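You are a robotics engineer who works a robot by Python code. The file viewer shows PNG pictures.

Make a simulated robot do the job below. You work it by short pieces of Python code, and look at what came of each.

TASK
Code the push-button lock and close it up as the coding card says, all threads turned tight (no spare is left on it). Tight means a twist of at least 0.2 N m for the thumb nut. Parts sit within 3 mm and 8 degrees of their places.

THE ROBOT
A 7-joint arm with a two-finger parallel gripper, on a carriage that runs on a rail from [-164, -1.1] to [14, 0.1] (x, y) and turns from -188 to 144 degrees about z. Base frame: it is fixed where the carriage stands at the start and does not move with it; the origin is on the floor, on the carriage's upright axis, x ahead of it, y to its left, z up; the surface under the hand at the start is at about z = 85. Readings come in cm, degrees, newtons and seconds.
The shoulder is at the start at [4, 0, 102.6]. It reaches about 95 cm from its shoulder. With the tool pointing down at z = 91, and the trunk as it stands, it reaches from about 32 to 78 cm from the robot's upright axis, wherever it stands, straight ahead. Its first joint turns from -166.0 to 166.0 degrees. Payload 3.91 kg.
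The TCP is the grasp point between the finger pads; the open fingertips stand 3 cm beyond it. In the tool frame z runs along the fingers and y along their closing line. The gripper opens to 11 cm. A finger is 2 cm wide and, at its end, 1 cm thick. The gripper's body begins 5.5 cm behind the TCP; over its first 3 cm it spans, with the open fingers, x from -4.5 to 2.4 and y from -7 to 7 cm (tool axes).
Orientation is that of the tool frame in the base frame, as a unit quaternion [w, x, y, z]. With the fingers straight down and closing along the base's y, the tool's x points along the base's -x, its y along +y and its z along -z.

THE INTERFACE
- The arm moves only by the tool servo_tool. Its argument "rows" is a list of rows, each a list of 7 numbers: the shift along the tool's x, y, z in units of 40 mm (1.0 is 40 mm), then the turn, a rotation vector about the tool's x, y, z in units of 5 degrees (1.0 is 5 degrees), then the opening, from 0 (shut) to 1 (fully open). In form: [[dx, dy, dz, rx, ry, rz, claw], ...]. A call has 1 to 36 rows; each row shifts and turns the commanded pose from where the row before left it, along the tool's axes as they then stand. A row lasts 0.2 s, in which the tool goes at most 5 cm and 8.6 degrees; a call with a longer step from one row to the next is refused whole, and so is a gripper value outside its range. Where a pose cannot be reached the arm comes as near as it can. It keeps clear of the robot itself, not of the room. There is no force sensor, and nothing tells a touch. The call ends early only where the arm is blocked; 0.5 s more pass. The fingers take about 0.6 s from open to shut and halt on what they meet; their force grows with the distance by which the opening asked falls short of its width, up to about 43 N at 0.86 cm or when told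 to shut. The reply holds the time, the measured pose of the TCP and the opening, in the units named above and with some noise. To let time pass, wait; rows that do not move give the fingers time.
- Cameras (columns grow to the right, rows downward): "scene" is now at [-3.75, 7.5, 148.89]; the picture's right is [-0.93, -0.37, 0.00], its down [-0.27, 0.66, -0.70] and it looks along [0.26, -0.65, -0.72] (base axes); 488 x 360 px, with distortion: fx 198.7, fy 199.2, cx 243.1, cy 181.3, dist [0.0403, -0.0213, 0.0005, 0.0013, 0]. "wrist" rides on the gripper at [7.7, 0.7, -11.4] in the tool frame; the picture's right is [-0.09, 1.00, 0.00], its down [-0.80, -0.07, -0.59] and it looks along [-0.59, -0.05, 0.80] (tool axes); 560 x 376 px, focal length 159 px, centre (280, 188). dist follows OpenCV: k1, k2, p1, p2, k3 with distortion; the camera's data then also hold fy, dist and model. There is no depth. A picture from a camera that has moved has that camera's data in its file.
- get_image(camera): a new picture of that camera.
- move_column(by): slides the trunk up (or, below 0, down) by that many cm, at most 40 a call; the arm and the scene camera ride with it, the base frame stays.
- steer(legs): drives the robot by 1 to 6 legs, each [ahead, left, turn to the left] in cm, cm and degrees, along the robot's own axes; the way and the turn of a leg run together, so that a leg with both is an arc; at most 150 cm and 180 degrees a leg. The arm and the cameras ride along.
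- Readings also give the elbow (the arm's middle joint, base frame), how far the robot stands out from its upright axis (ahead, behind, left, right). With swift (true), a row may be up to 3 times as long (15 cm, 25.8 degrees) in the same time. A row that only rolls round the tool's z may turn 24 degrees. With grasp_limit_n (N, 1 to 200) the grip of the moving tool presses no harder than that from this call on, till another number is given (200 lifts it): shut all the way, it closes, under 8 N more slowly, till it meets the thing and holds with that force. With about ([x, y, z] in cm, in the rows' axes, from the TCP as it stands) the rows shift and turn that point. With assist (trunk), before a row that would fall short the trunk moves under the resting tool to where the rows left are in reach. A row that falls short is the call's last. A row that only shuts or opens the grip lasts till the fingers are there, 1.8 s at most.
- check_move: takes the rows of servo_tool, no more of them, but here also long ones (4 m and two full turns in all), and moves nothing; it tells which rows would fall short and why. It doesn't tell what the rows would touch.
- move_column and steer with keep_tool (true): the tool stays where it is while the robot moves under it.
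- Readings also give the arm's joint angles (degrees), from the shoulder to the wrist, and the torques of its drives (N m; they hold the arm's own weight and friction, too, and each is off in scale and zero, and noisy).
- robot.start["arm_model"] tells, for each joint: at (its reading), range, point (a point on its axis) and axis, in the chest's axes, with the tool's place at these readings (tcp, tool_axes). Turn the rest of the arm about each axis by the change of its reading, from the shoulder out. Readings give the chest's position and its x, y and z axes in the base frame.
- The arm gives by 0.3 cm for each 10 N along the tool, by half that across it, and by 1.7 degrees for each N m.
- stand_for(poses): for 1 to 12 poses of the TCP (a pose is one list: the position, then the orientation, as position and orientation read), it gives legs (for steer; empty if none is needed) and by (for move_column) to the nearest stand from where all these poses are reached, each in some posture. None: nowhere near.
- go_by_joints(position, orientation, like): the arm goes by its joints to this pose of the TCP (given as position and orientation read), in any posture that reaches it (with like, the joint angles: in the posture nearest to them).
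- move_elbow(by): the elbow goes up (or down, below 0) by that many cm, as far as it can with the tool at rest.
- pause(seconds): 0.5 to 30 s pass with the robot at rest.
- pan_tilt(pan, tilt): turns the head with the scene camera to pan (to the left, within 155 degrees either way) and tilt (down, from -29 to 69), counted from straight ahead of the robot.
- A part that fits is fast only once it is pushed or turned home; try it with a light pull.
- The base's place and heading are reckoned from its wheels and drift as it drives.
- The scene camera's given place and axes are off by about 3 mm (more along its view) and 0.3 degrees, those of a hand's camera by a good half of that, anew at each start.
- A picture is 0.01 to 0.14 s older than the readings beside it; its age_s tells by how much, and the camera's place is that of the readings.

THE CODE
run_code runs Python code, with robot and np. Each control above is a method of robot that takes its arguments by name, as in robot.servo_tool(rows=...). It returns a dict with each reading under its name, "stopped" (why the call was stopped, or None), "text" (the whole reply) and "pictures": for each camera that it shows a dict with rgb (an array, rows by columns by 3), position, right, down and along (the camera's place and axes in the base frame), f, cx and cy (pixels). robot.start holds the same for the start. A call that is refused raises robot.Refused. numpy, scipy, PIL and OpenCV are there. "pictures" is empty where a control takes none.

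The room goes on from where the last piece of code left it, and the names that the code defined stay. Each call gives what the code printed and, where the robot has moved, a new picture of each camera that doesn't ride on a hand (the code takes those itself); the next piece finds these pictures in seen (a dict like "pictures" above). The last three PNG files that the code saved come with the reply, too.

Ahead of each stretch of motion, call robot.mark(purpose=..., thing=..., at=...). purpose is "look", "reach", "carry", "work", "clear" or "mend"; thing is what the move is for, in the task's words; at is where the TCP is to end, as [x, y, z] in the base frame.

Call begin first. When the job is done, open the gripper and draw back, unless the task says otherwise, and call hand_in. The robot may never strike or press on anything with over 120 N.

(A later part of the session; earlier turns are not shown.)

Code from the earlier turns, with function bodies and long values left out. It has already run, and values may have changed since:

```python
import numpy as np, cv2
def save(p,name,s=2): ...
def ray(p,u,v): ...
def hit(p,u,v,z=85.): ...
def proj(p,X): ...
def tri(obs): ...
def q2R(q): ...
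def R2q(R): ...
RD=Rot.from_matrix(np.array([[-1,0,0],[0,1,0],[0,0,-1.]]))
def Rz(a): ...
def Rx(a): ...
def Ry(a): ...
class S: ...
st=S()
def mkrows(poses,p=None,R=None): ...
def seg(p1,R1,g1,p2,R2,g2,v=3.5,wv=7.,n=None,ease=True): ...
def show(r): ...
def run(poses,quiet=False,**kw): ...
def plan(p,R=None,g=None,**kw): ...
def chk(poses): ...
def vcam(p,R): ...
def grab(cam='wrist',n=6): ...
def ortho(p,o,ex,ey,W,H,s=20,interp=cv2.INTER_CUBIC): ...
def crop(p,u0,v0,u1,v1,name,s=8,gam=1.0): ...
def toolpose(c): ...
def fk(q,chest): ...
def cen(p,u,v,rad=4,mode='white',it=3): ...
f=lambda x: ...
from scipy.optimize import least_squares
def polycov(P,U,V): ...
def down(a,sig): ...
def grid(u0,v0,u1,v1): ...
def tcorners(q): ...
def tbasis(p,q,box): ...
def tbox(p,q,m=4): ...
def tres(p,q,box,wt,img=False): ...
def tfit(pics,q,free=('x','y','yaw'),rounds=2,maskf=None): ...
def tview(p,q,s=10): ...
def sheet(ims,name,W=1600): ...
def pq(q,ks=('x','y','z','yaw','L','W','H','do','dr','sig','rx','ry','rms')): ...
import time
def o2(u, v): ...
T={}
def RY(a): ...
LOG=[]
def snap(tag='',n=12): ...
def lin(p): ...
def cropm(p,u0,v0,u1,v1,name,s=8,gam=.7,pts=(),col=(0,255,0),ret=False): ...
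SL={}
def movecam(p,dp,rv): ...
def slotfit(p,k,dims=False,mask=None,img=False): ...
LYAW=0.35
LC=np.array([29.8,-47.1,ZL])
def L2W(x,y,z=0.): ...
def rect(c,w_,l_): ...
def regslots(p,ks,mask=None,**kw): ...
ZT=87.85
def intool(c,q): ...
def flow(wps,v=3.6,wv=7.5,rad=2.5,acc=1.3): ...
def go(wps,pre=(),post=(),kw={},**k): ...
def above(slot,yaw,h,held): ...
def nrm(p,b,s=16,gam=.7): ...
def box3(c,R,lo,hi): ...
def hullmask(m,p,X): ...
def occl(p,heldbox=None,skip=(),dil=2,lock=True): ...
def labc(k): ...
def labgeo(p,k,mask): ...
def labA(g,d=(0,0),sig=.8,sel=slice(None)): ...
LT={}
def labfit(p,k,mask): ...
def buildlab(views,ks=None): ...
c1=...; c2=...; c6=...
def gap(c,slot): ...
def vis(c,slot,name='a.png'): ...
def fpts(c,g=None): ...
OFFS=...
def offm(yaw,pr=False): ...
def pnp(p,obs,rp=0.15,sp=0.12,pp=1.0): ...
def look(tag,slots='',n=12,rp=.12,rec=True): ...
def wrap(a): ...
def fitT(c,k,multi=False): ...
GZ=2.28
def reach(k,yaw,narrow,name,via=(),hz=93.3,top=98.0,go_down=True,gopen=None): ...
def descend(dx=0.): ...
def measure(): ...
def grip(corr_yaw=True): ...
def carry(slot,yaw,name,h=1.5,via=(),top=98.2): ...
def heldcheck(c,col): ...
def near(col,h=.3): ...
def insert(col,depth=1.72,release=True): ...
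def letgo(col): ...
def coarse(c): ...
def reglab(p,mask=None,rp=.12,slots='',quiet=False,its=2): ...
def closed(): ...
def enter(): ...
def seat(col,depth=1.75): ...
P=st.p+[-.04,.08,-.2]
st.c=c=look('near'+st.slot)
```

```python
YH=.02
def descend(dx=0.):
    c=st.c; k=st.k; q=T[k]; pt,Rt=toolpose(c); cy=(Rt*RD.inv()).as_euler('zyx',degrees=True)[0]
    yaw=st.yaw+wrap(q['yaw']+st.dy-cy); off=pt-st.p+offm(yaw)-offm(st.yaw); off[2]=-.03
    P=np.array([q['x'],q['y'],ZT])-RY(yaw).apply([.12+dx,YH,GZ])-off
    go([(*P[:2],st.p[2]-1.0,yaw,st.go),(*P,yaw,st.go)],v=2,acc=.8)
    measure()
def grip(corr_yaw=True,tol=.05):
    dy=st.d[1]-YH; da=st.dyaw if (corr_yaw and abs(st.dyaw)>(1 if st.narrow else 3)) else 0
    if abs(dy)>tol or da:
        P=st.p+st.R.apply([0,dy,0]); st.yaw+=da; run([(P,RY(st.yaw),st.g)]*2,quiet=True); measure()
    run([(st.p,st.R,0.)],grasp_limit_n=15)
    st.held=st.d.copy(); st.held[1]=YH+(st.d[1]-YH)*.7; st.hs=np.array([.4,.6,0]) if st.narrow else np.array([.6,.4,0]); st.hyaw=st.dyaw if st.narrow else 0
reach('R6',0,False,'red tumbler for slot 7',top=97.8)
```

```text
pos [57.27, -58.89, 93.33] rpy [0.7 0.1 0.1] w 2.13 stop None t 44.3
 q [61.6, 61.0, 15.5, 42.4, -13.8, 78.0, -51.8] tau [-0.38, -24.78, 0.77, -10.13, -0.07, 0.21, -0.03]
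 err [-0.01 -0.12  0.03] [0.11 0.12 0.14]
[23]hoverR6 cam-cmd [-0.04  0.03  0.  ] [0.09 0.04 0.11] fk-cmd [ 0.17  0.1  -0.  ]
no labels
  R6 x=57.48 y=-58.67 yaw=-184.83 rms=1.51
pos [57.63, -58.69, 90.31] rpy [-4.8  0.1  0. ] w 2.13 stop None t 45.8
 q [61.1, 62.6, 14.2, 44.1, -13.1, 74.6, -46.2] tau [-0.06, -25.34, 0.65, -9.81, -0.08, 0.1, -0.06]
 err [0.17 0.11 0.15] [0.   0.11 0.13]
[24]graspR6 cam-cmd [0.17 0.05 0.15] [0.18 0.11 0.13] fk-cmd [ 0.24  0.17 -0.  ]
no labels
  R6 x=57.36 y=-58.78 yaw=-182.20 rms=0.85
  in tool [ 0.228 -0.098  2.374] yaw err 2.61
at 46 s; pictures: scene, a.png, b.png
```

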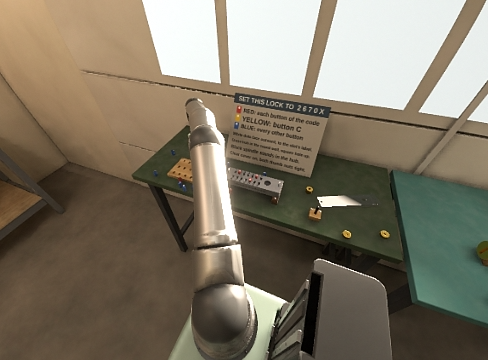

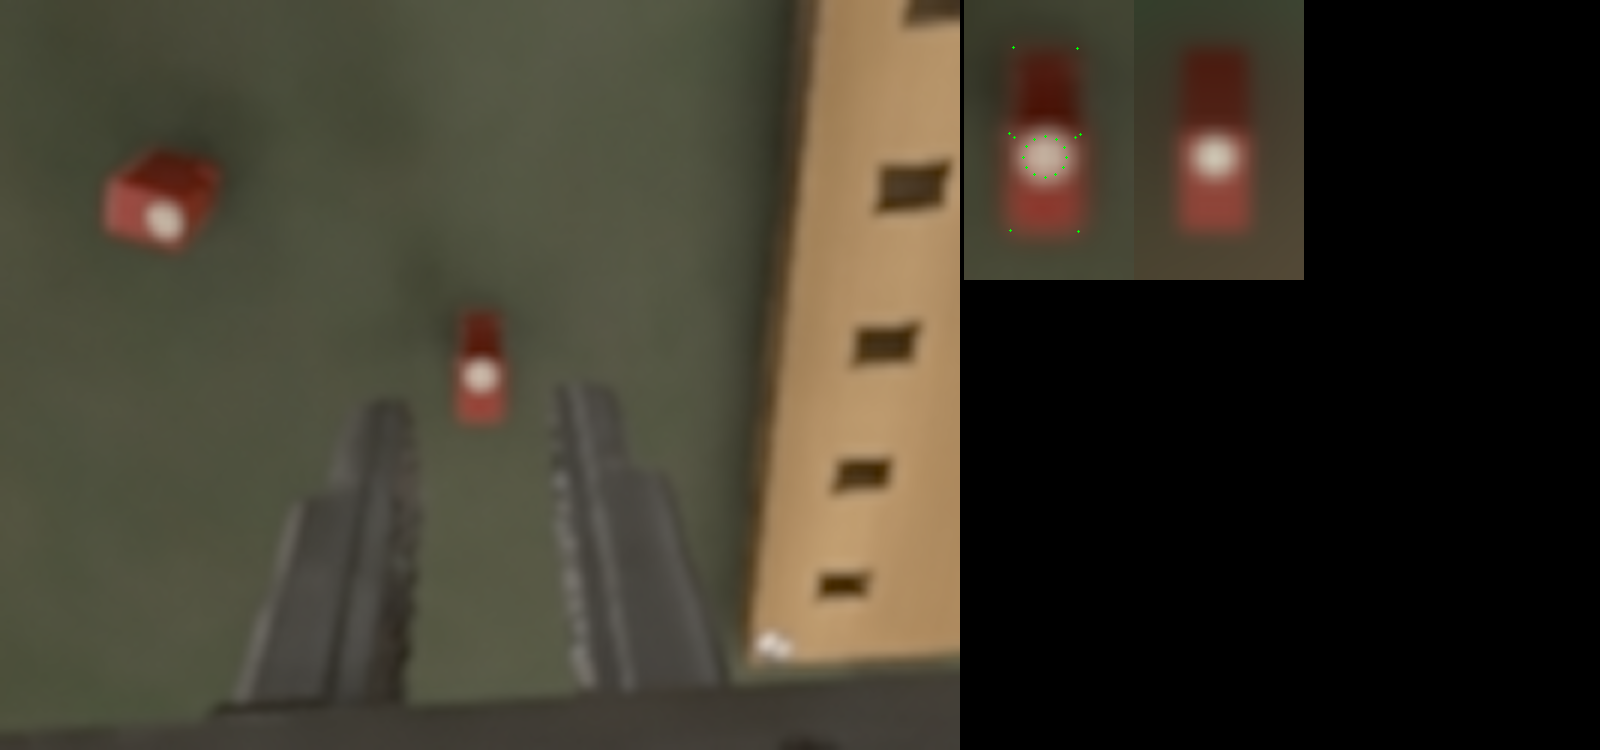

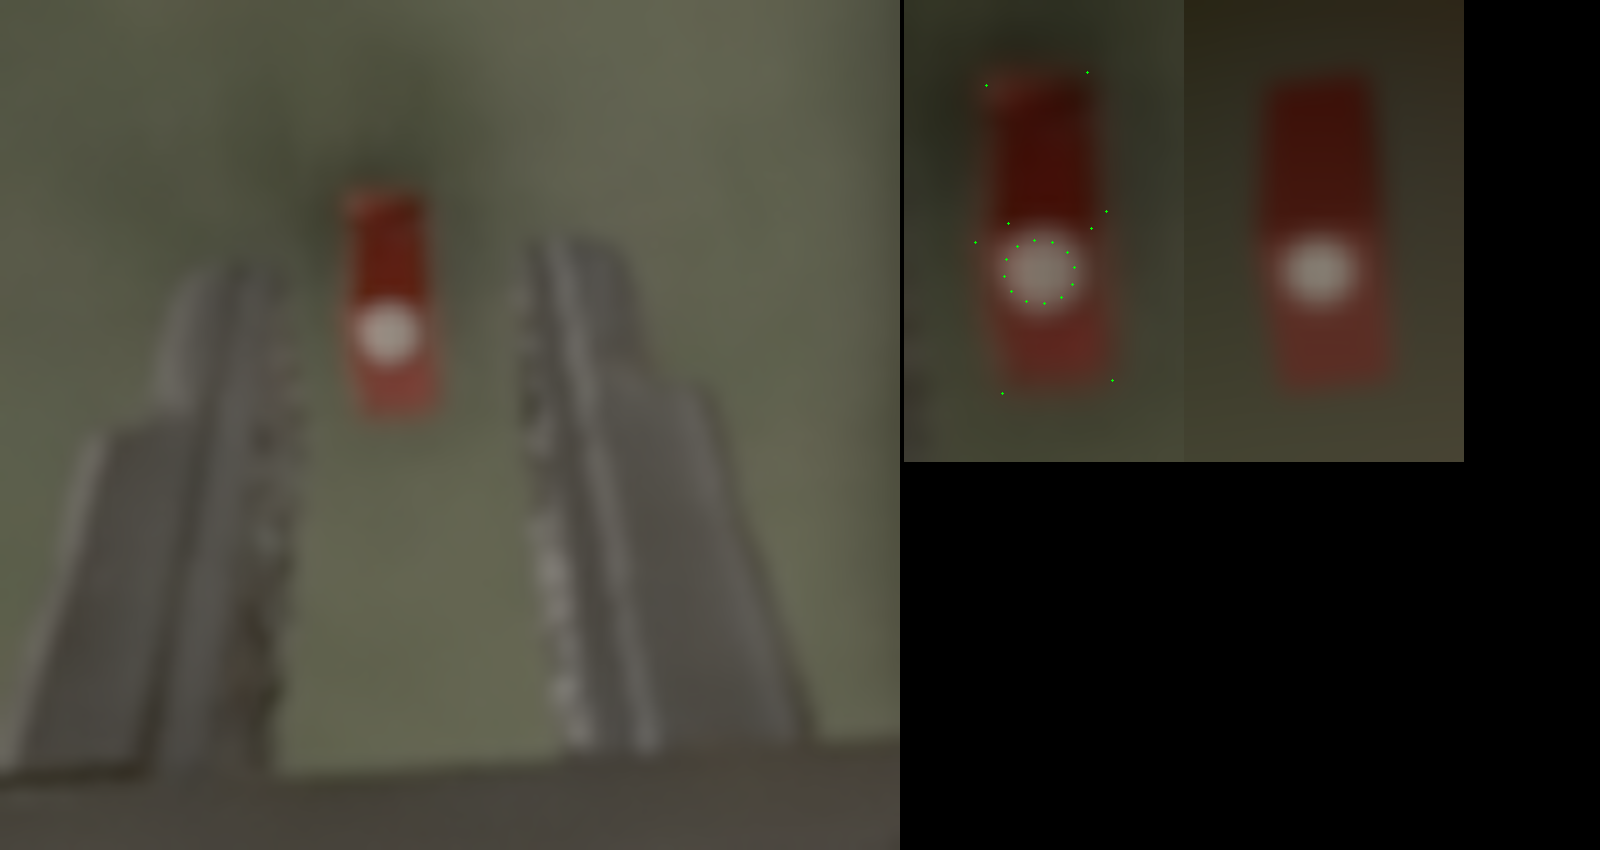

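```python
TK=[]
for i in range(6):
    for j in range(3):
        k=f't{i}{j}'; TK.append(k); SL[k]=np.array([48.48+3*i,-42.13-4.2*j+.018*i,86.68])
views=[c2,c6,LOG[4],LOG[9],LOG[10],LOG[16],LOG[17]]; data=[]
for vi,c in enumerate(views):
    m=occl(c,c.get('heldbox'))
    for k in TK:
        if (SL[k]-c['position'])@c['along']<3: continue
        o=slotfit(c,k,mask=m)
        if o and o['rms']<.08: data.append((vi,k,o['uv']))
def trayX(x,k): return np.array([x[0],x[1],x[2]])+Rz(x[3]).apply([x[4]*int(k[1]),-x[5]*int(k[2]),0])
labobs=[reglab(c,quiet=True)['obs'] for c in views]
def res(x):
    cs=[movecam(c,x[6+6*i:9+6*i],x[9+6*i:12+6*i]) for i,c in enumerate(views)]
    r=[(proj(cs[vi],trayX(x,k))[0]-uv)/.12 for vi,k,uv in data]
    for c,ob in zip(cs,labobs): r+=[((proj(c,[o[0] for o in ob])-[o[1] for o in ob])/.07).ravel()]
    r+=[x[9+6*i:12+6*i]/.15 for i in range(len(views))]
    return np.concatenate(r)
sol=least_squares(res,np.r_[48.48,-42.13,86.68,.35,3,4.2,np.zeros(6*len(views))],loss='soft_l1'); print(len(data),sol.x[:6],sol.fun[:2*len(data)].std()*.12); print(sol.x[6:].reshape(-1,6))
for k in TK: SL[k]=trayX(sol.x,k)
def reglab(p,mask=None,rp=.12,slots='',quiet=False,its=2):
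    c0=movecam(p,p['prior']-toolpose(p)[0],[0,0,0]) if 'prior' in p else p
    c=coarse(c0) or c0
    for it in range(its):
        m=occl(c,p.get('heldbox')); obs=[];nm=''
        for k in LT:
            o=labfit(c,k,m)
            if o and o['rms']<.09 and o['amp']>.45 and np.abs(o['d']).max()<3.5: obs.append((labc(k),o['uv']));nm+=k
        nm+='|'; nl=len(obs)
        if p.get('heldbox') is None or nl<5:
            mt=m.copy(); mm=np.zeros(m.shape,np.uint8); hullmask(mm,c,box3(L2W(0,0),Rz(LYAW),(-5,-3.6,-3),(9.5,3.6,0))); mt[mm>0]=0
            for k in TK:
                d=SL[k]-c['position']
                if d@c['along']<3 or np.linalg.norm(d)>32: continue
                o=slotfit(c,k,mask=mt)
                if o and o['rms']<.07 and np.abs(o['x'][:2]).max()<.6: obs.append((SL[k],o['uv']))
            nm+=f'tray{len(obs)-nl}'
        for k in slots:
            o=slotfit(c,k,mask=m)
            if o and o['rms']<.1: obs.append((SL[k],o['uv']));nm+=k
        if len(obs)<2: print('too few',nm); return None
        c,x,e=pnp(p,obs,rp=rp,sp=.1,pp=.3)
    if not quiet: print('reg',nm,x.round(3),'rms',e.std().round(3))
    c['mask']=occl(c,p.get('heldbox')); c['obs']=obs; return c
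OFFS=[(y,np.r_[o[:2],min(o[2],.03)]) for y,o in OFFS]
for i in(23,24):
    c=reglab(LOG[i],its=3)
    if c is not None:
        pt,Rt=toolpose(c); print(pt-c['cmd'][0],offm(st.yaw)); q=fitT(c,'R6'); print(intool(c,q)[0])
```

```text
91 [ 48.66  -42.218  86.402   0.419   3.022   4.217] 0.06004479486228568
[[-0.067 -0.014  0.033  0.049 -0.163  0.015]
 [ 0.001  0.06  -0.028 -0.194  0.004 -0.017]
 [ 0.015  0.061 -0.034 -0.202  0.041 -0.016]
 [-0.023  0.054 -0.027 -0.184 -0.065  0.039]
 [-0.013  0.04  -0.02  -0.146 -0.042  0.019]
 [-0.001  0.071 -0.032 -0.232 -0.011 -0.02 ]
 [ 0.012  0.092 -0.034 -0.31   0.026 -0.035]]
reg |tray18 [-0.085  0.027  0.023 -0.259 -0.247 -0.177] rms 0.069
[0.105 0.073 0.123] [0.135 0.096 0.003]
  R6 x=57.49 y=-58.75 yaw=-185.08 rms=1.53
[-0.091 -0.04   5.573]
reg |tray15 [ 0.     0.127  0.017 -0.285 -0.375 -0.187] rms 0.071
[0.205 0.141 0.138] [0.135 0.096 0.003]
  R6 x=57.48 y=-58.75 yaw=-182.45 rms=0.85
[ 0.192 -0.103  2.447]
at 46 s; pictures: none, as the robot has not moved
```

```python
def dotfit(c,X,rad=.245):
    G=((c['f32']/255)**2.2).min(2); t=np.linspace(0,2*np.pi,12,endpoint=False)
    if (X-c['position'])@c['along']<3: return None
    P=proj(c,X+rad*np.c_[np.cos(t),np.sin(t),0*t]); u,v=P.mean(0); b=(int(P[:,0].min())-3,int(P[:,1].min())-3,int(P[:,0].max())+5,int(P[:,1].max())+5)
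    if b[0]<0 or b[1]<0 or b[2]>560 or b[3]>376: return None
    U,V=grid(*b); I=G[b[1]:b[3],b[0]:b[2]]; I=I/I.max()
    def res(d):
        a=down(polycov(P+d-10,U,V),.85); A=np.c_[a.ravel(),np.ones(a.size)]; co=np.linalg.lstsq(A,I.ravel(),rcond=None)[0]; return A@co-I.ravel()
    s_=least_squares(res,np.array([10.,10]),diff_step=5e-3,loss='soft_l1',f_scale=.05)
    return proj(c,X)[0]+s_.x-10,s_.fun.std(),np.abs(s_.x-10).max()
gone=dict(R4=2,R1=8,R2=14)
allv=[(-2,c1),(-1,c2)]
for i in(0,1,3,4,7,8,9,10,13,14,16,17,19,23,24):
    c=LOG[i]; c.setdefault('filled',{}); 
    if i in(3,4): c['heldbox']=c6['heldbox']
    c.setdefault('prior',c['cmd'][0]+offm((c['cmd'][1]*RD.inv()).as_euler('zyx',degrees=True)[0]))
    c=reglab(c,quiet=True,its=3)
    if c is not None: allv.append((i,c))
D=[];keys=[k for k in T if k not in('R1',)]
def dotpos(q): return np.array([q['x']+.32*np.cos(np.radians(q['yaw'])),q['y']+.32*np.sin(np.radians(q['yaw'])),ZT])
for vi,(i,c) in enumerate(allv):
    m=occl(c,c.get('heldbox'))
    for k in LT:
        o=labfit(c,k,m)
        if o and o['rms']<.07 and o['amp']>.5 and np.abs(o['d']).max()<1: D.append((vi,'L',k,o['uv']))
    for k in TK:
        d=SL[k]-c['position']
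        if d@c['along']>3 and np.linalg.norm(d)<36:
            o=slotfit(c,k,mask=m)
            if o and o['rms']<.06 and np.abs(o['x'][:2]).max()<.4: D.append((vi,'T',k,o['uv']))
    for k in keys:
        if i>gone.get(k,99) or np.linalg.norm(dotpos(T[k])-c['position'])>36: continue
        o=dotfit(c,dotpos(T[k]))
        if o and o[1]<.06 and o[2]<2.5 and m[int(o[0][1]),int(o[0][0])]>0: D.append((vi,'D',k,o[0]))
print(len(allv),len(D),{t:sum(d[1]==t for d in D) for t in'LTD'})
def BA(intr):
    nk=len(keys); n0=14+2*nk
    def res(x,out=False):
        cs=[]
        for i,(_,c) in enumerate(allv):
            c=movecam(c,x[n0+6*i:n0+3+6*i],x[n0+3+6*i:n0+6+6*i]); c['f']=158.9+x[7]; c['cx']=280+x[8]; c['cy']=188+x[9]; cs.append(c)
        r=[];rp=[]
        for vi,c in enumerate(cs):
            dd=[d for d in D if d[0]==vi]
            X=np.array([LC+(labc(k)-LC)*(1+x[11]/100) if t=='L' else trayX(x,k) if t=='T' else np.r_[x[14+2*keys.index(k):16+2*keys.index(k)],x[6]] for _,t,k,_ in dd])
            q=proj(c,X); n=(q-[c['cx'],c['cy']])/c['f']; q=q+n*c['f']*(n**2).sum(1)[:,None]*x[10]/100
            r.append(((q-[d[3] for d in dd])/.08).ravel())
            rp.append(x[n0+3+6*vi:n0+6+6*vi]/.2)
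            if allv[vi][0]>=0: rp.append([(toolpose(c)[0][2]-c['cmd'][0][2]-x[12])/.08])
        rp.append(np.r_[x[7:10]/(1 if intr else .001),x[10]/(1 if intr else .001),x[11]/(1 if intr else .001),x[13]]); rp.append((x[14:n0]-x0[14:n0])/2)
        if out: return np.concatenate(r)*.08,cs
        return np.concatenate(r+rp)
    x0=np.r_[sol.x[:6],ZT,np.zeros(7),np.concatenate([dotpos(T[k])[:2] for k in keys]),np.zeros(6*len(allv))]
    s_=least_squares(res,x0,loss='soft_l1',max_nfev=15); e,cs=res(s_.x,True); print(s_.x[:13],'rms',e.std(),np.median(np.abs(e)),s_.cost)
    print([(i,round(toolpose(c)[0][2]-c['cmd'][0][2],2)) for (i,_),c in zip(allv,cs) if i>=0]); return s_.x,cs
t0=time.time(); xa,csa=BA(False); xb,csb=BA(True); print(time.time()-t0)
```

```text
too few |tray0
too few |tray0
15 304 {'L': 119, 'T': 102, 'D': 83}
[ 48.662 -42.206  86.398   0.407   3.022   4.219  87.873  -0.     -0.     -0.      0.     -0.      0.003] rms 0.1348913465691915 0.04757652649949051 327.5857447984922
[(0, np.float64(-0.08)), (1, np.float64(-0.05)), (3, np.float64(0.01)), (4, np.float64(-0.04)), (9, np.float64(0.01)), (10, np.float64(0.04)), (13, np.float64(-0.07)), (14, np.float64(-0.07)), (16, np.float64(-0.01)), (17, np.float64(0.16)), (19, np.float64(0.16)), (23, np.float64(0.13)), (24, np.float64(0.14))]
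[ 48.658 -42.212  86.398   0.404   3.019   4.216  87.874  -0.004  -0.03   -0.022   0.031  -0.014   0.004] rms 0.11279694625924731 0.04456813529287018 274.20419167725214
[(0, np.float64(-0.08)), (1, np.float64(-0.05)), (3, np.float64(0.01)), (4, np.float64(-0.04)), (9, np.float64(0.01)), (10, np.float64(0.04)), (13, np.float64(-0.07)), (14, np.float64(-0.07)), (16, np.float64(-0.01)), (17, np.float64(0.16)), (19, np.float64(0.16)), (23, np.float64(0.12)), (24, np.float64(0.14))]
43.09261083602905
at 46 s; pictures: none, as the robot has not moved
```

```python
for k in TK: SL[k]=trayX(xa,k)
ZT=87.87
for j,k in enumerate(keys):
    dp=xa[14+2*j:16+2*j]-dotpos(T[k])[:2]; T[k]['x']+=dp[0]; T[k]['y']+=dp[1]; print(k,pq(T[k],('x','y','yaw')))
def grip(corr_yaw=True,tol=.05):
    dy=st.d[1]-YH; da=st.dyaw if (corr_yaw and abs(st.dyaw)>(1 if st.narrow else 2)) else 0; dz=st.d[2]-GZ
    if abs(dy)>tol or da or abs(dz)>.15:
        P=st.p+st.R.apply([0,dy,dz if abs(dz)>.08 else 0]); st.yaw+=da; run([(P,RY(st.yaw),st.g)]*2,quiet=True); measure()
    run([(st.p,st.R,0.)],grasp_limit_n=15)
    st.held=st.d.copy(); st.held[1]=YH+(st.d[1]-YH)*.7; st.hs=np.array([.4,.6,0]) if st.narrow else np.array([.6,.4,0]); st.hyaw=st.dyaw if st.narrow else 0
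def carry(slot,yaw,name,h=1.5,via=(),top=98.6):
    st.slot=slot; yaw=yaw+LYAW-st.hyaw; P=above(slot,yaw,h,st.held)-offm(yaw)
    robot.mark(purpose='carry',thing=name,at=list(above(slot,yaw,-1.8,st.held)))
    go([(*st.p[:2],st.p[2]+2.5,st.yaw,0),(*st.p[:2],top,st.yaw+np.clip(yaw-st.yaw,-12,12),0),*via,(*P[:2],max(top,P[2]+2.0),yaw,0),(*P,yaw,0)],rad=2.5,acc=1.1)
    st.c=c=look('hover'+slot); st.e=gap(c,slot); vis(c,slot); save(c,'b.png',2)
def offm(yaw,pr=False):
    A=[];b=[]
    for i,(y,o) in enumerate(OFFS):
        M=RY(y).as_matrix()[:2,:2]; w_=.9**(len(OFFS)-1-i)*.6+.4
        A+=[np.c_[np.eye(2),M]*w_]; b+=[o[:2]*w_]
    x=np.linalg.lstsq(np.vstack(A),np.concatenate(b),rcond=None)[0]
    if pr: print('c,m',x)
    return np.r_[x[:2]+RY(yaw).as_matrix()[:2,:2]@x[2:],0.0]
OFFS.append((-4.9,np.array([.16,.11,.13]))); offm(0,True)
st.d=np.array([.19,-.103,2.43]); st.dyaw=2.4
grip(); closed()
carry('7',-90,'red tumbler to slot 7',via=[(42,-45.5,100.3,-70,0)],top=99.8); heldcheck(st.c,'R')
```

```text
R3 x=34.55 y=-40.88 yaw=-38.34
R4 x=37.03 y=-55.99 yaw=-8.60
R5 x=53.45 y=-63.82 yaw=77.01
R6 x=57.43 y=-58.73 yaw=-182.20
R7 x=58.19 y=-39.04 yaw=-0.65
Y x=43.10 y=-36.21 yaw=137.87
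B2 x=42.47 y=-55.77 yaw=-79.62
B3 x=43.54 y=-51.73 yaw=-99.63
B4 x=44.91 y=-48.48 yaw=-30.83
B5 x=44.49 y=-39.96 yaw=68.12
B6 x=49.89 y=-37.03 yaw=186.09
B7 x=53.60 y=-35.43 yaw=-63.21
B8 x=56.12 y=-36.49 yaw=-87.89
R2 x=24.24 y=-39.19 yaw=17.98
B1 x=24.31 y=-55.58 yaw=-17.44
B9 x=72.54 y=-54.16 yaw=-149.45
c,m [-0.123  0.21  -0.281 -0.08 ]
[25]graspR6 cam-cmd [0.04 0.04 0.12] [0.03 0.17 0.  ] fk-cmd [0.25 0.08 0.06]
reg |tray13 [ 0.034  0.116 -0.094 -0.141 -0.421 -0.325] rms 0.052
  off [0.155 0.085 0.082] pred [0.154 0.117 0.   ] [-0.11 -0.25 -0.32]
  R6 x=57.50 y=-58.76 yaw=-183.85 rms=0.88
  in tool [0.127 0.075 2.221] yaw err -0.99
pos [57.48, -59.03, 90.03] rpy [-2.6  0.  -0. ] w 0.7 stop None t 47.8
 q [61.3, 63.1, 14.6, 43.5, -13.4, 74.7, -48.5] tau [-0.15, -24.88, 0.92, -10.14, -0.03, 0.15, -0.11]
 err [ 0.03 -0.11  0.02] [ 0.    0.   -0.09]
[26]closed cam-cmd [0.04 0.04 0.1 ] [0.05 0.18 0.  ] fk-cmd [ 0.24  0.1  -0.07]
reg |tray13 [ 0.069  0.08  -0.054 -0.137 -0.397 -0.227] rms 0.058
  off [0.186 0.067 0.097] pred [0.154 0.106 0.   ] [-0.08 -0.22 -0.22]
  held z 2.237 was 2.221
pos [33.66, -45.81, 97.31] rpy [-89.4   0.2   0.1] w 0.7 stop None t 51.7
 q [68.8, 21.8, -2.6, 105.4, 1.0, 53.0, 17.5] tau [-0.97, -14.83, -0.95, -8.93, -0.11, 0.17, -0.02]
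 err [-0.08 -0.08 -0.02] [0.08 0.24 0.3 ]
[27]hover7 cam-cmd [-0.15  0.05 -0.12] [0.25 0.19 0.19] fk-cmd [ 0.07 -0.03 -0.15]
reg 678950ZYC| [-0.163 -0.042  0.029 -0.067  0.007 -0.024] rms 0.046
  off [-0.319 -0.01  -0.083] pred [-0.202 -0.073  0.   ] [0.19 0.19 0.16]
  foot-slot [-0.133  0.08   1.417]
  held px: du -0.36 width 7.74 (model 7.62) dv -0.85 [ 9.  5.  7. 22. 51. 66. 63. 66. 73. 75.]
at 52 s; pictures: scene, c.png, a.png, b.png
```

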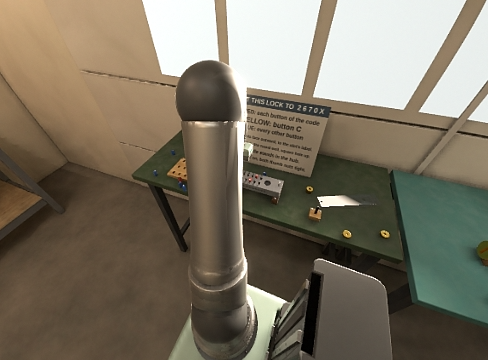

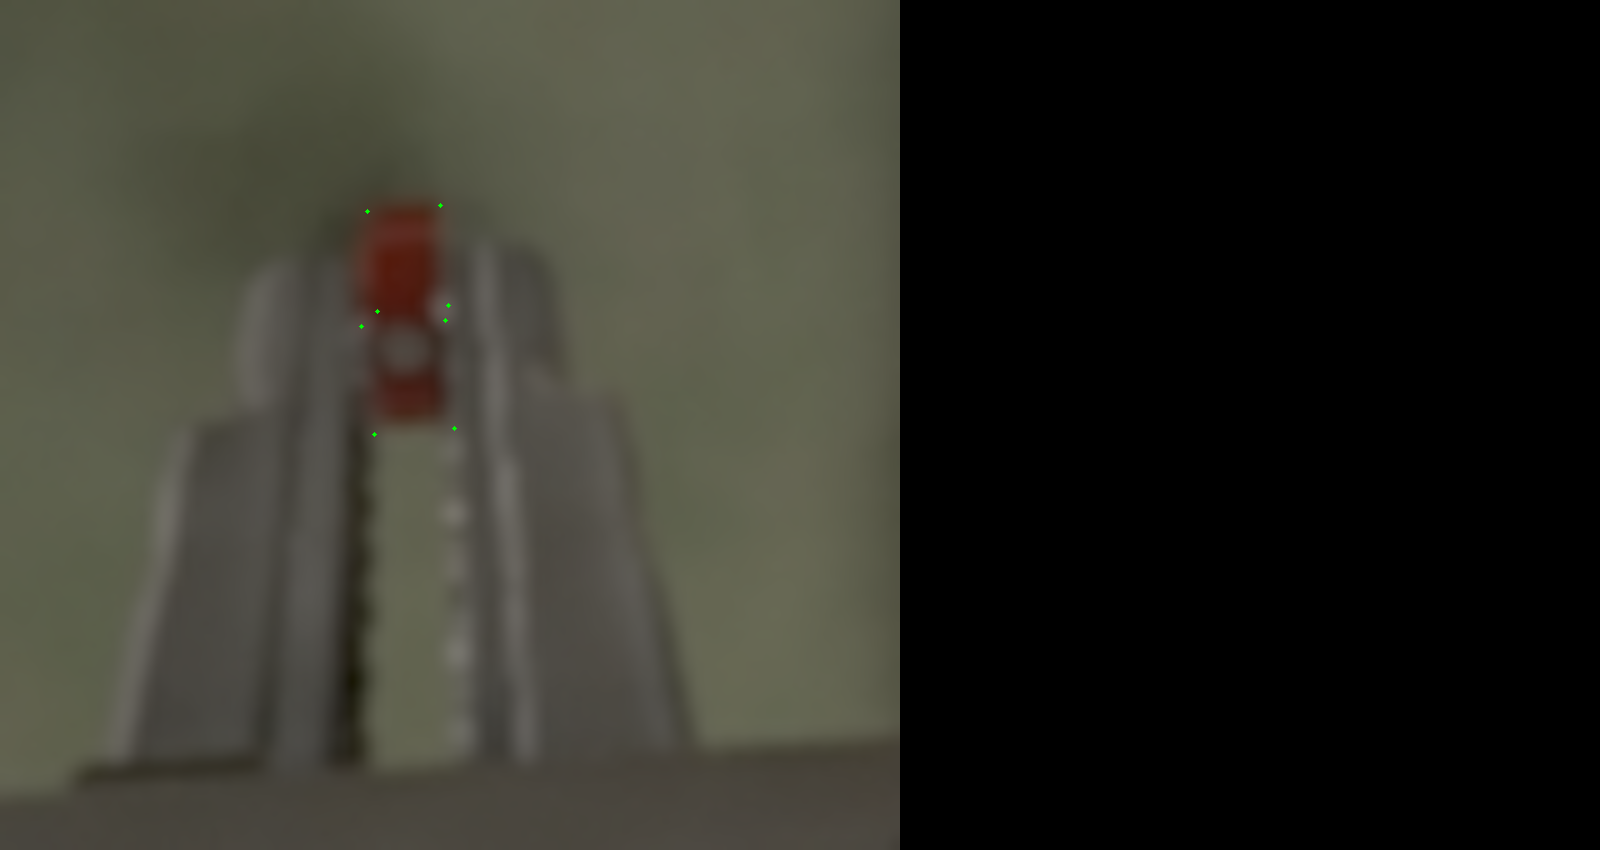

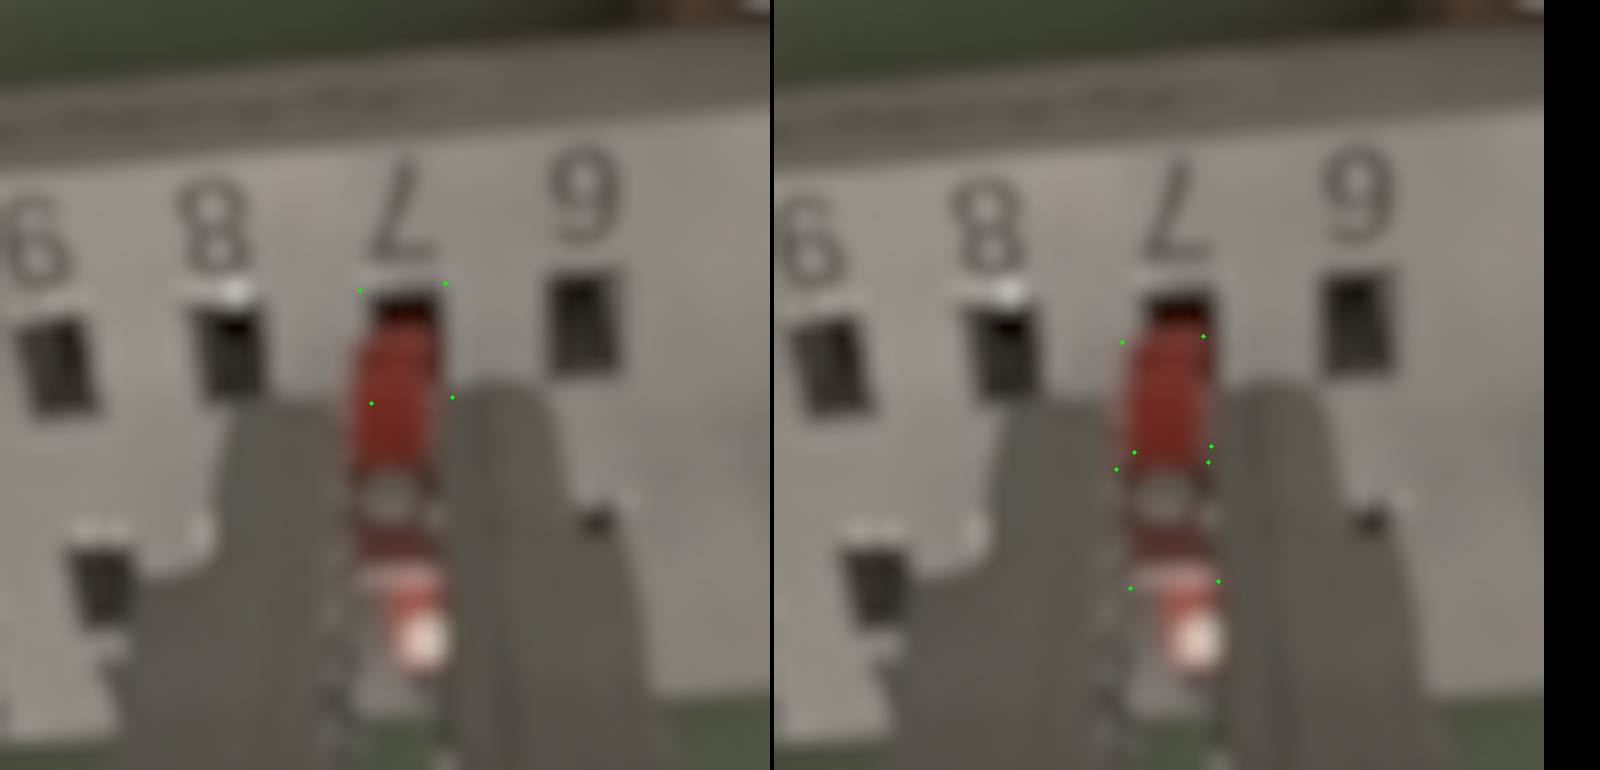

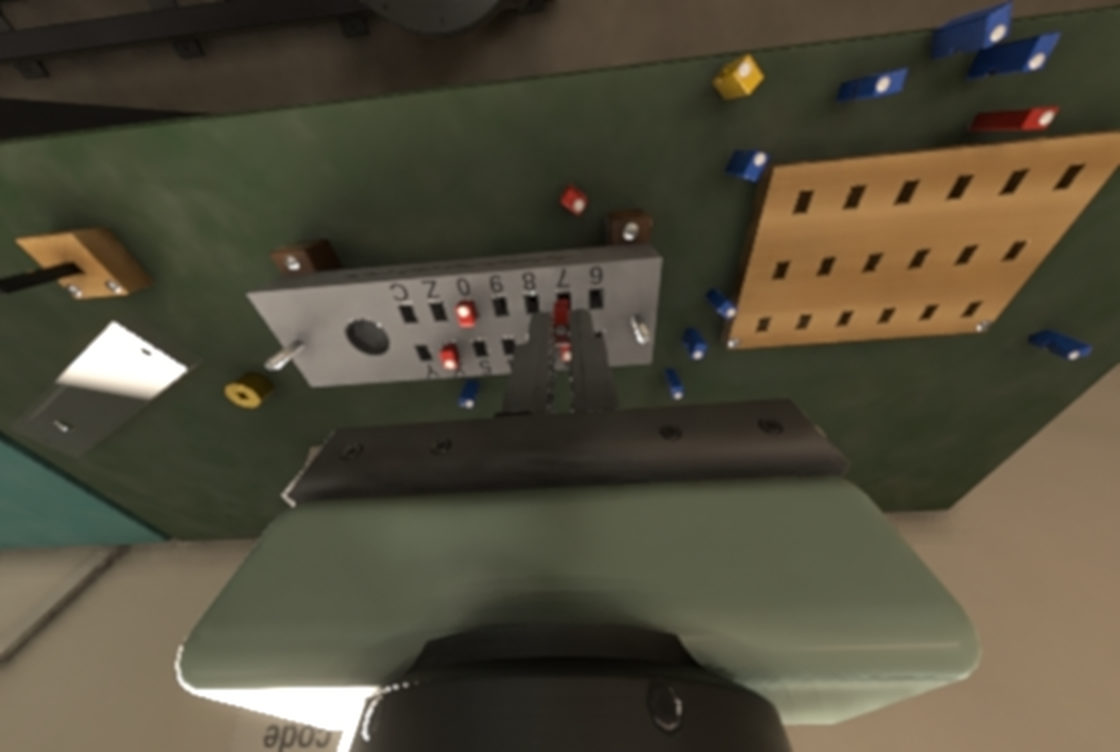

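```python
def put(col,tol=.055):
    st.e=gap(st.c,st.slot); near(col,h=.35)
    for i in range(2):
        if np.abs(st.e[:2]).max()<tol: break
        P=st.p-np.r_[st.e[:2]*.8,max(st.e[2]-.2,0)]
        run([(P,st.R,0),(P,st.R,0)],quiet=True); st.c=c=look('near'+st.slot,rec=False); st.e=gap(c,st.slot); vis(c,st.slot)
    if np.abs(st.e[:2]).max()<.08:
        if enter(): seat(col)
        else: print('NOT ENTERED')
    else: print('NOT ALIGNED')
st.held[0]+=.04; st.held[1]=.01; put('R')
```

```text
foot-slot [-0.182  0.119  1.418]
pos [33.98, -45.85, 96.32] rpy [-89.4   0.2   0.1] w 0.7 stop None t 52.7
 q [68.5, 22.8, -2.6, 105.7, 1.0, 51.7, 17.7] tau [-0.45, -15.42, -1.09, -8.94, -0.04, 0.03, -0.03]
 err [0.06 0.   0.06] [0.08 0.24 0.3 ]
[28]near7 cam-cmd [ 0.14 -0.05 -0.06] [0.08 0.11 0.29] fk-cmd [ 0.17  0.02 -0.09]
reg 678950ZYC| [-0.322  0.061  0.028 -0.09  -0.024 -0.055] rms 0.066
  off [-0.188 -0.007 -0.022] pred [-0.223 -0.061  0.   ] [-0.01  0.08  0.23]
  foot-slot [ 0.139 -0.014  0.41 ]
  held px: du 0.48 width 7.64 (model 7.62) dv 0.12 [10. 12. 14. 14. 27. 41. 44. 48. 56. 59.]
[29]near7 cam-cmd [0.06 0.15 0.05] [0.21 0.2  0.33] fk-cmd [0.18 0.04 0.1 ]
reg 678950ZYC| [-0.225 -0.13  -0.007 -0.078 -0.007 -0.142] rms 0.062
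  off [-0.187  0.01   0.056] pred [-0.217 -0.052  0.   ] [0.13 0.19 0.19]
  foot-slot [0.021 0.026 0.278]
pos [33.93, -45.96, 95.52] rpy [-89.4   0.2  -0. ] w 0.7 stop None t 54.3
 q [68.6, 23.3, -2.7, 106.1, 1.1, 50.7, 17.5] tau [-0.15, -15.36, -1.07, -8.6, -0.09, 0.04, -0.1]
 err [ 0.14 -0.1   0.1 ] [-0.    0.16  0.3 ]
[30]enter7 cam-cmd [ 0.03 -0.05  0.  ] [0.19 0.22 0.27] fk-cmd [ 0.16 -0.04  0.11]
reg 67950ZYC| [-0.191  0.062  0.069 -0.083  0.049 -0.056] rms 0.06
  off [-0.18  -0.003  0.085] pred [-0.217 -0.052  0.   ] [0.11 0.27 0.21]
  foot-slot [ 0.004 -0.01  -0.321]
pos [33.87, -46.07, 94.12] rpy [-89.4   0.3   0.2] w 0.7 stop None t 55.2
 q [68.5, 24.7, -2.8, 106.7, 1.2, 48.9, 17.5] tau [-1.59, -15.39, 0.17, -9.88, 0.21, -0.24, 0.04]
 err [ 0.08 -0.22  0.13] [0.16 0.32 0.3 ]
[31]in7 cam-cmd [0.07 0.07 0.1 ] [0.34 0.32 0.27] fk-cmd [ 0.18 -0.06  0.04]
reg 68950ZYC| [-0.242 -0.059 -0.029 -0.139 -0.    -0.086] rms 0.069
  off [-0.181 -0.02   0.093] pred [-0.217 -0.052  0.   ] [0.2  0.32 0.19]
  foot-slot [-0.004 -0.013 -1.741]
[32]rel7 cam-cmd [ 0.04 -0.03  0.11] [ 0.36 -0.05  0.16] fk-cmd [ 0.23 -0.09  0.09]
reg 678950ZYC|tray11 [-0.112  0.013 -0.1   -0.158  0.008  0.035] rms 0.085
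  off [-0.068 -0.048  0.029] pred [-0.217 -0.052  0.   ] [ 0.2  -0.04  0.19]
  seated top - slot [ 0.062 -0.009] 2.23
at 56 s; pictures: scene, a.png, b.png, c.png
```

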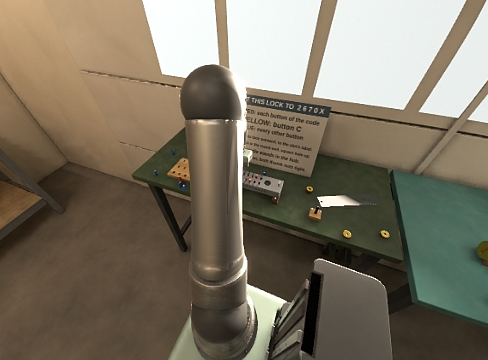

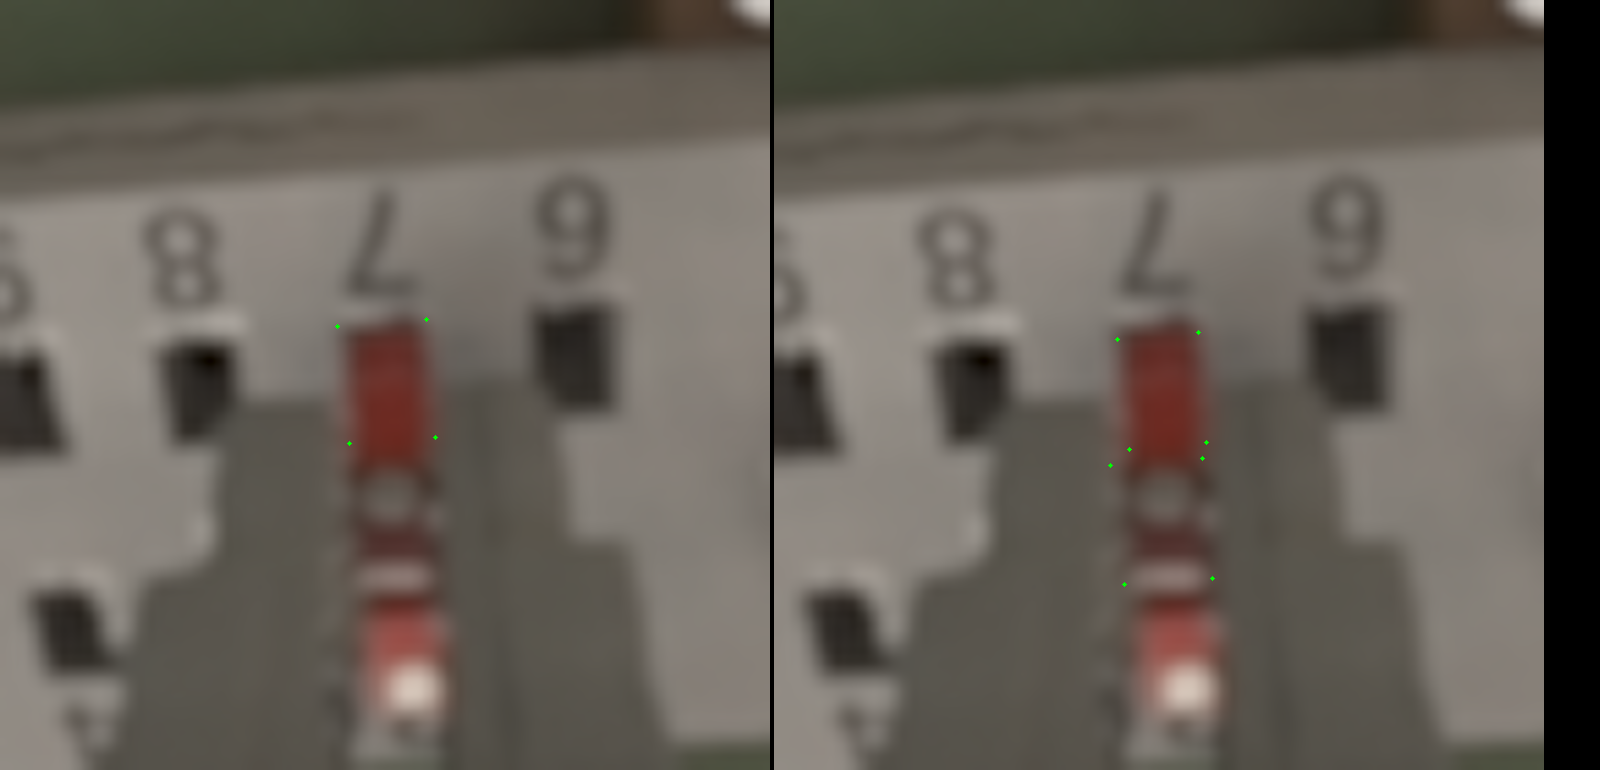

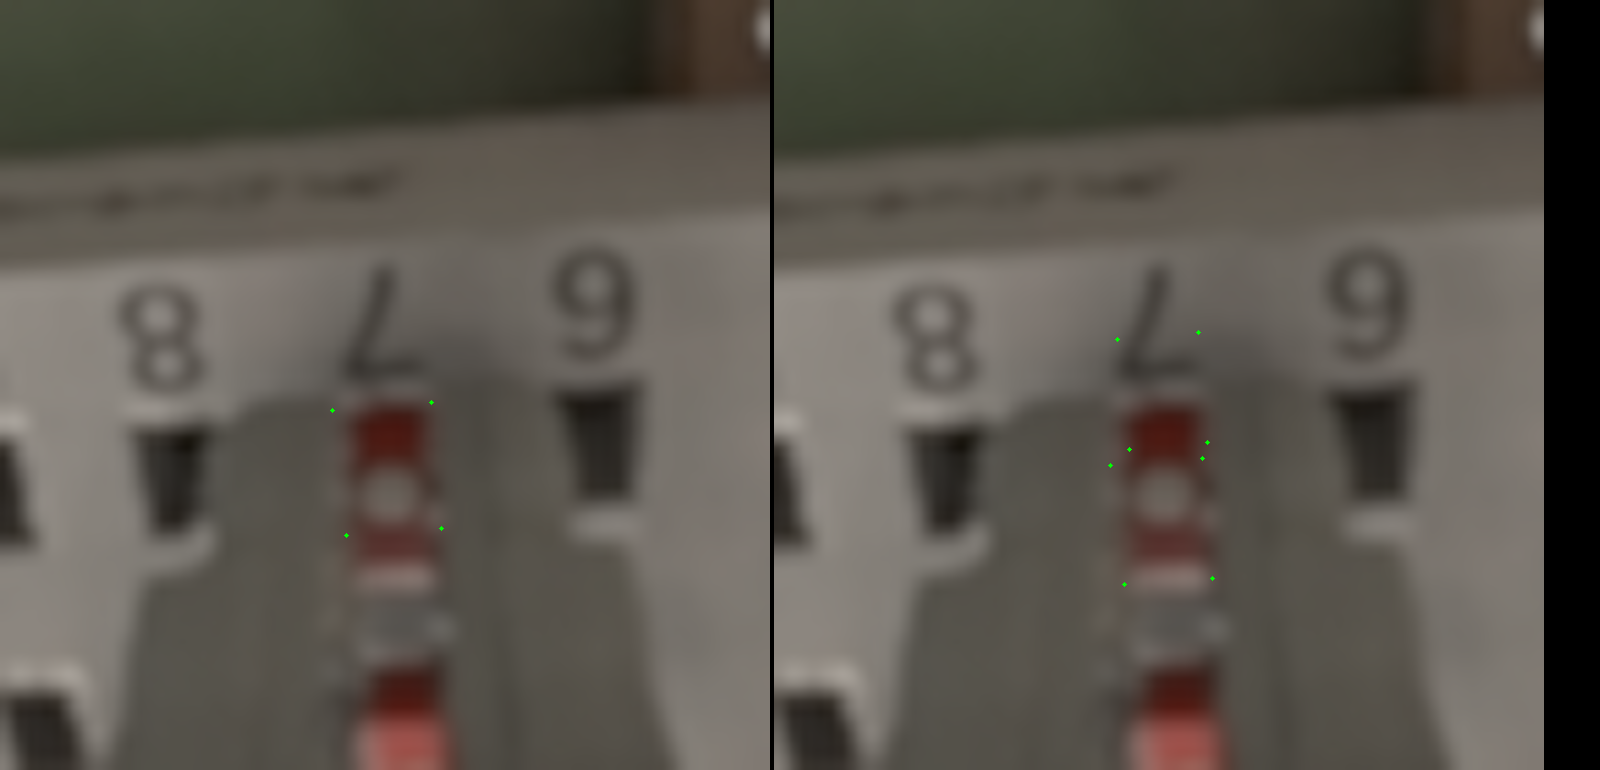

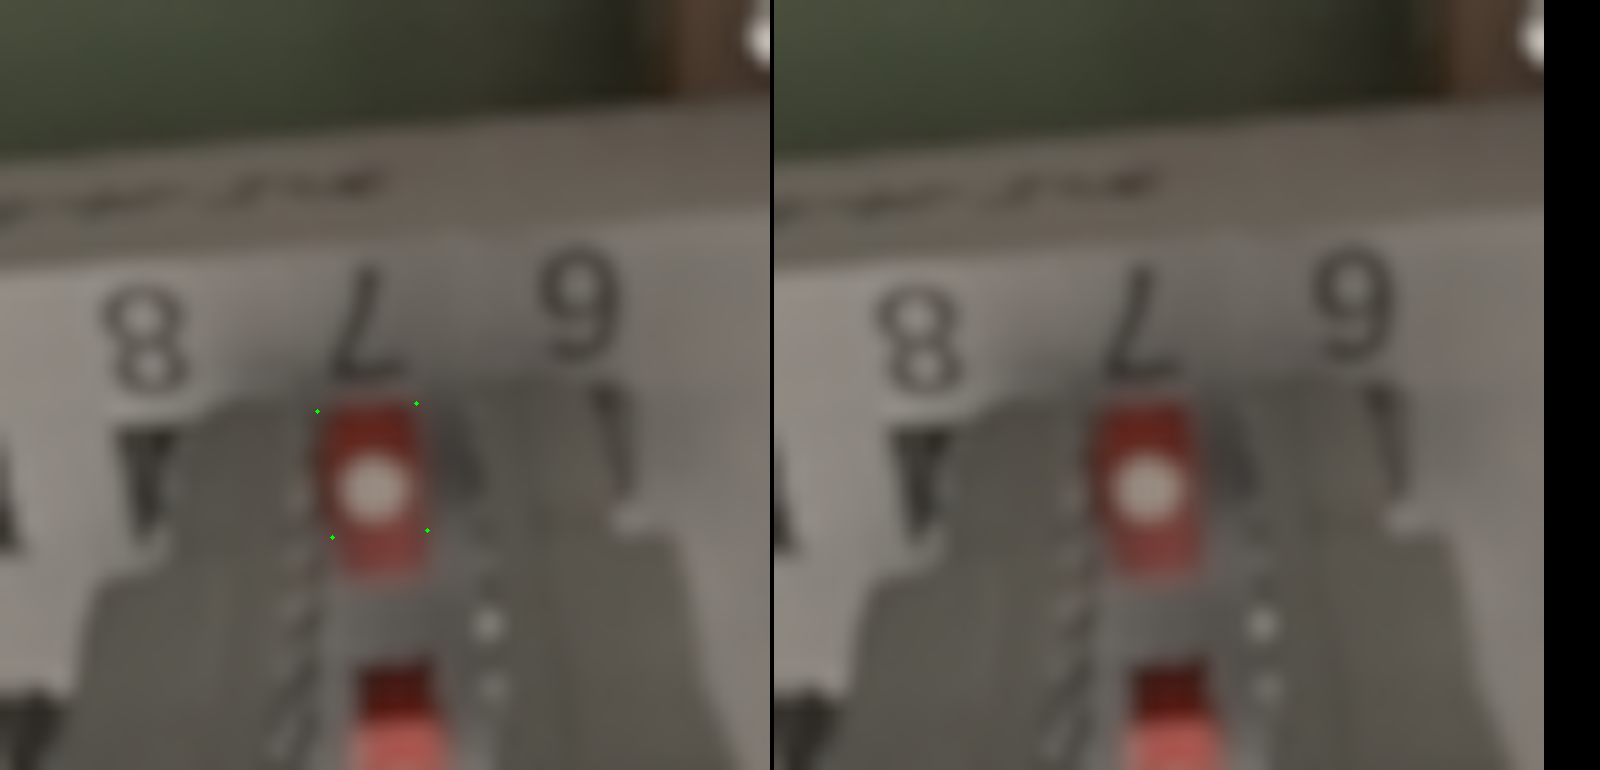

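```python
def near(col,h=.3):
    e=st.e; pt,Rt=toolpose(st.c); dev=(pt-st.p)-offm(st.yaw)-[0,0,.05]; P=st.p-e+.5*dev+[0,0,h]
    run(seg(st.p,st.R,0,P+[0,0,.35],st.R,0,n=2,ease=False)+seg(P+[0,0,.35],st.R,0,P,st.R,0,n=2,ease=False))
    st.c=c=look('near'+st.slot); st.e=gap(c,st.slot); heldcheck(c,col); vis(c,st.slot)
reach('R7',-90,True,'red tumbler for slot 6',top=97.8)
```

```text
pos [58.32, -38.84, 93.44] rpy [-90.2   0.   -0. ] w 2.3 stop None t 58.6
 q [46.0, 34.4, 3.0, 91.2, -2.2, 54.4, 48.0] tau [-0.57, -19.27, 0.03, -8.62, 0.0, 0.08, -0.11]
 err [-0.09  0.15  0.14] [0.   0.   0.49]
[33]hoverR7 cam-cmd [-0.23  0.23  0.2 ] [-0.06  0.02  0.28] fk-cmd [-0.02  0.21  0.11]
reg 6784950ZC|tray5 [ 0.066  0.049 -0.041 -0.131  0.088 -0.105] rms 0.115
  off [-0.194  0.255  0.176] pred [-0.222 -0.051  0.   ] [-0.19  0.11  0.18]
  R7 x=58.22 y=-39.03 yaw=1.21 rms=7.79
pos [58.54, -39.53, 90.43] rpy [-89.   -0.   -0.2] w 2.3 stop None t 59.9
 q [46.2, 37.6, 2.9, 91.1, -2.4, 51.3, 46.5] tau [-0.4, -19.56, -0.43, -8.48, -0.08, 0.08, 0.01]
 err [ 0.15 -0.13  0.25] [-0.16 -0.   -0.06]
[34]graspR7 cam-cmd [ 0.12 -0.05  0.3 ] [-0.06 -0.07 -0.07] fk-cmd [0.22 0.01 0.14]
reg 67895|tray3 [ 0.002  0.121 -0.182 -0.093  0.257 -0.15 ] rms 0.11
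  off [0.055 0.054 0.131] pred [-0.21  -0.007  0.   ] [-0.16  0.18 -0.22]
  R7 x=58.23 y=-39.05 yaw=1.87 rms=4.32
  in tool [ 0.313 -0.198  2.441] yaw err 1.05
at 60 s; pictures: scene, a.png, b.png
```

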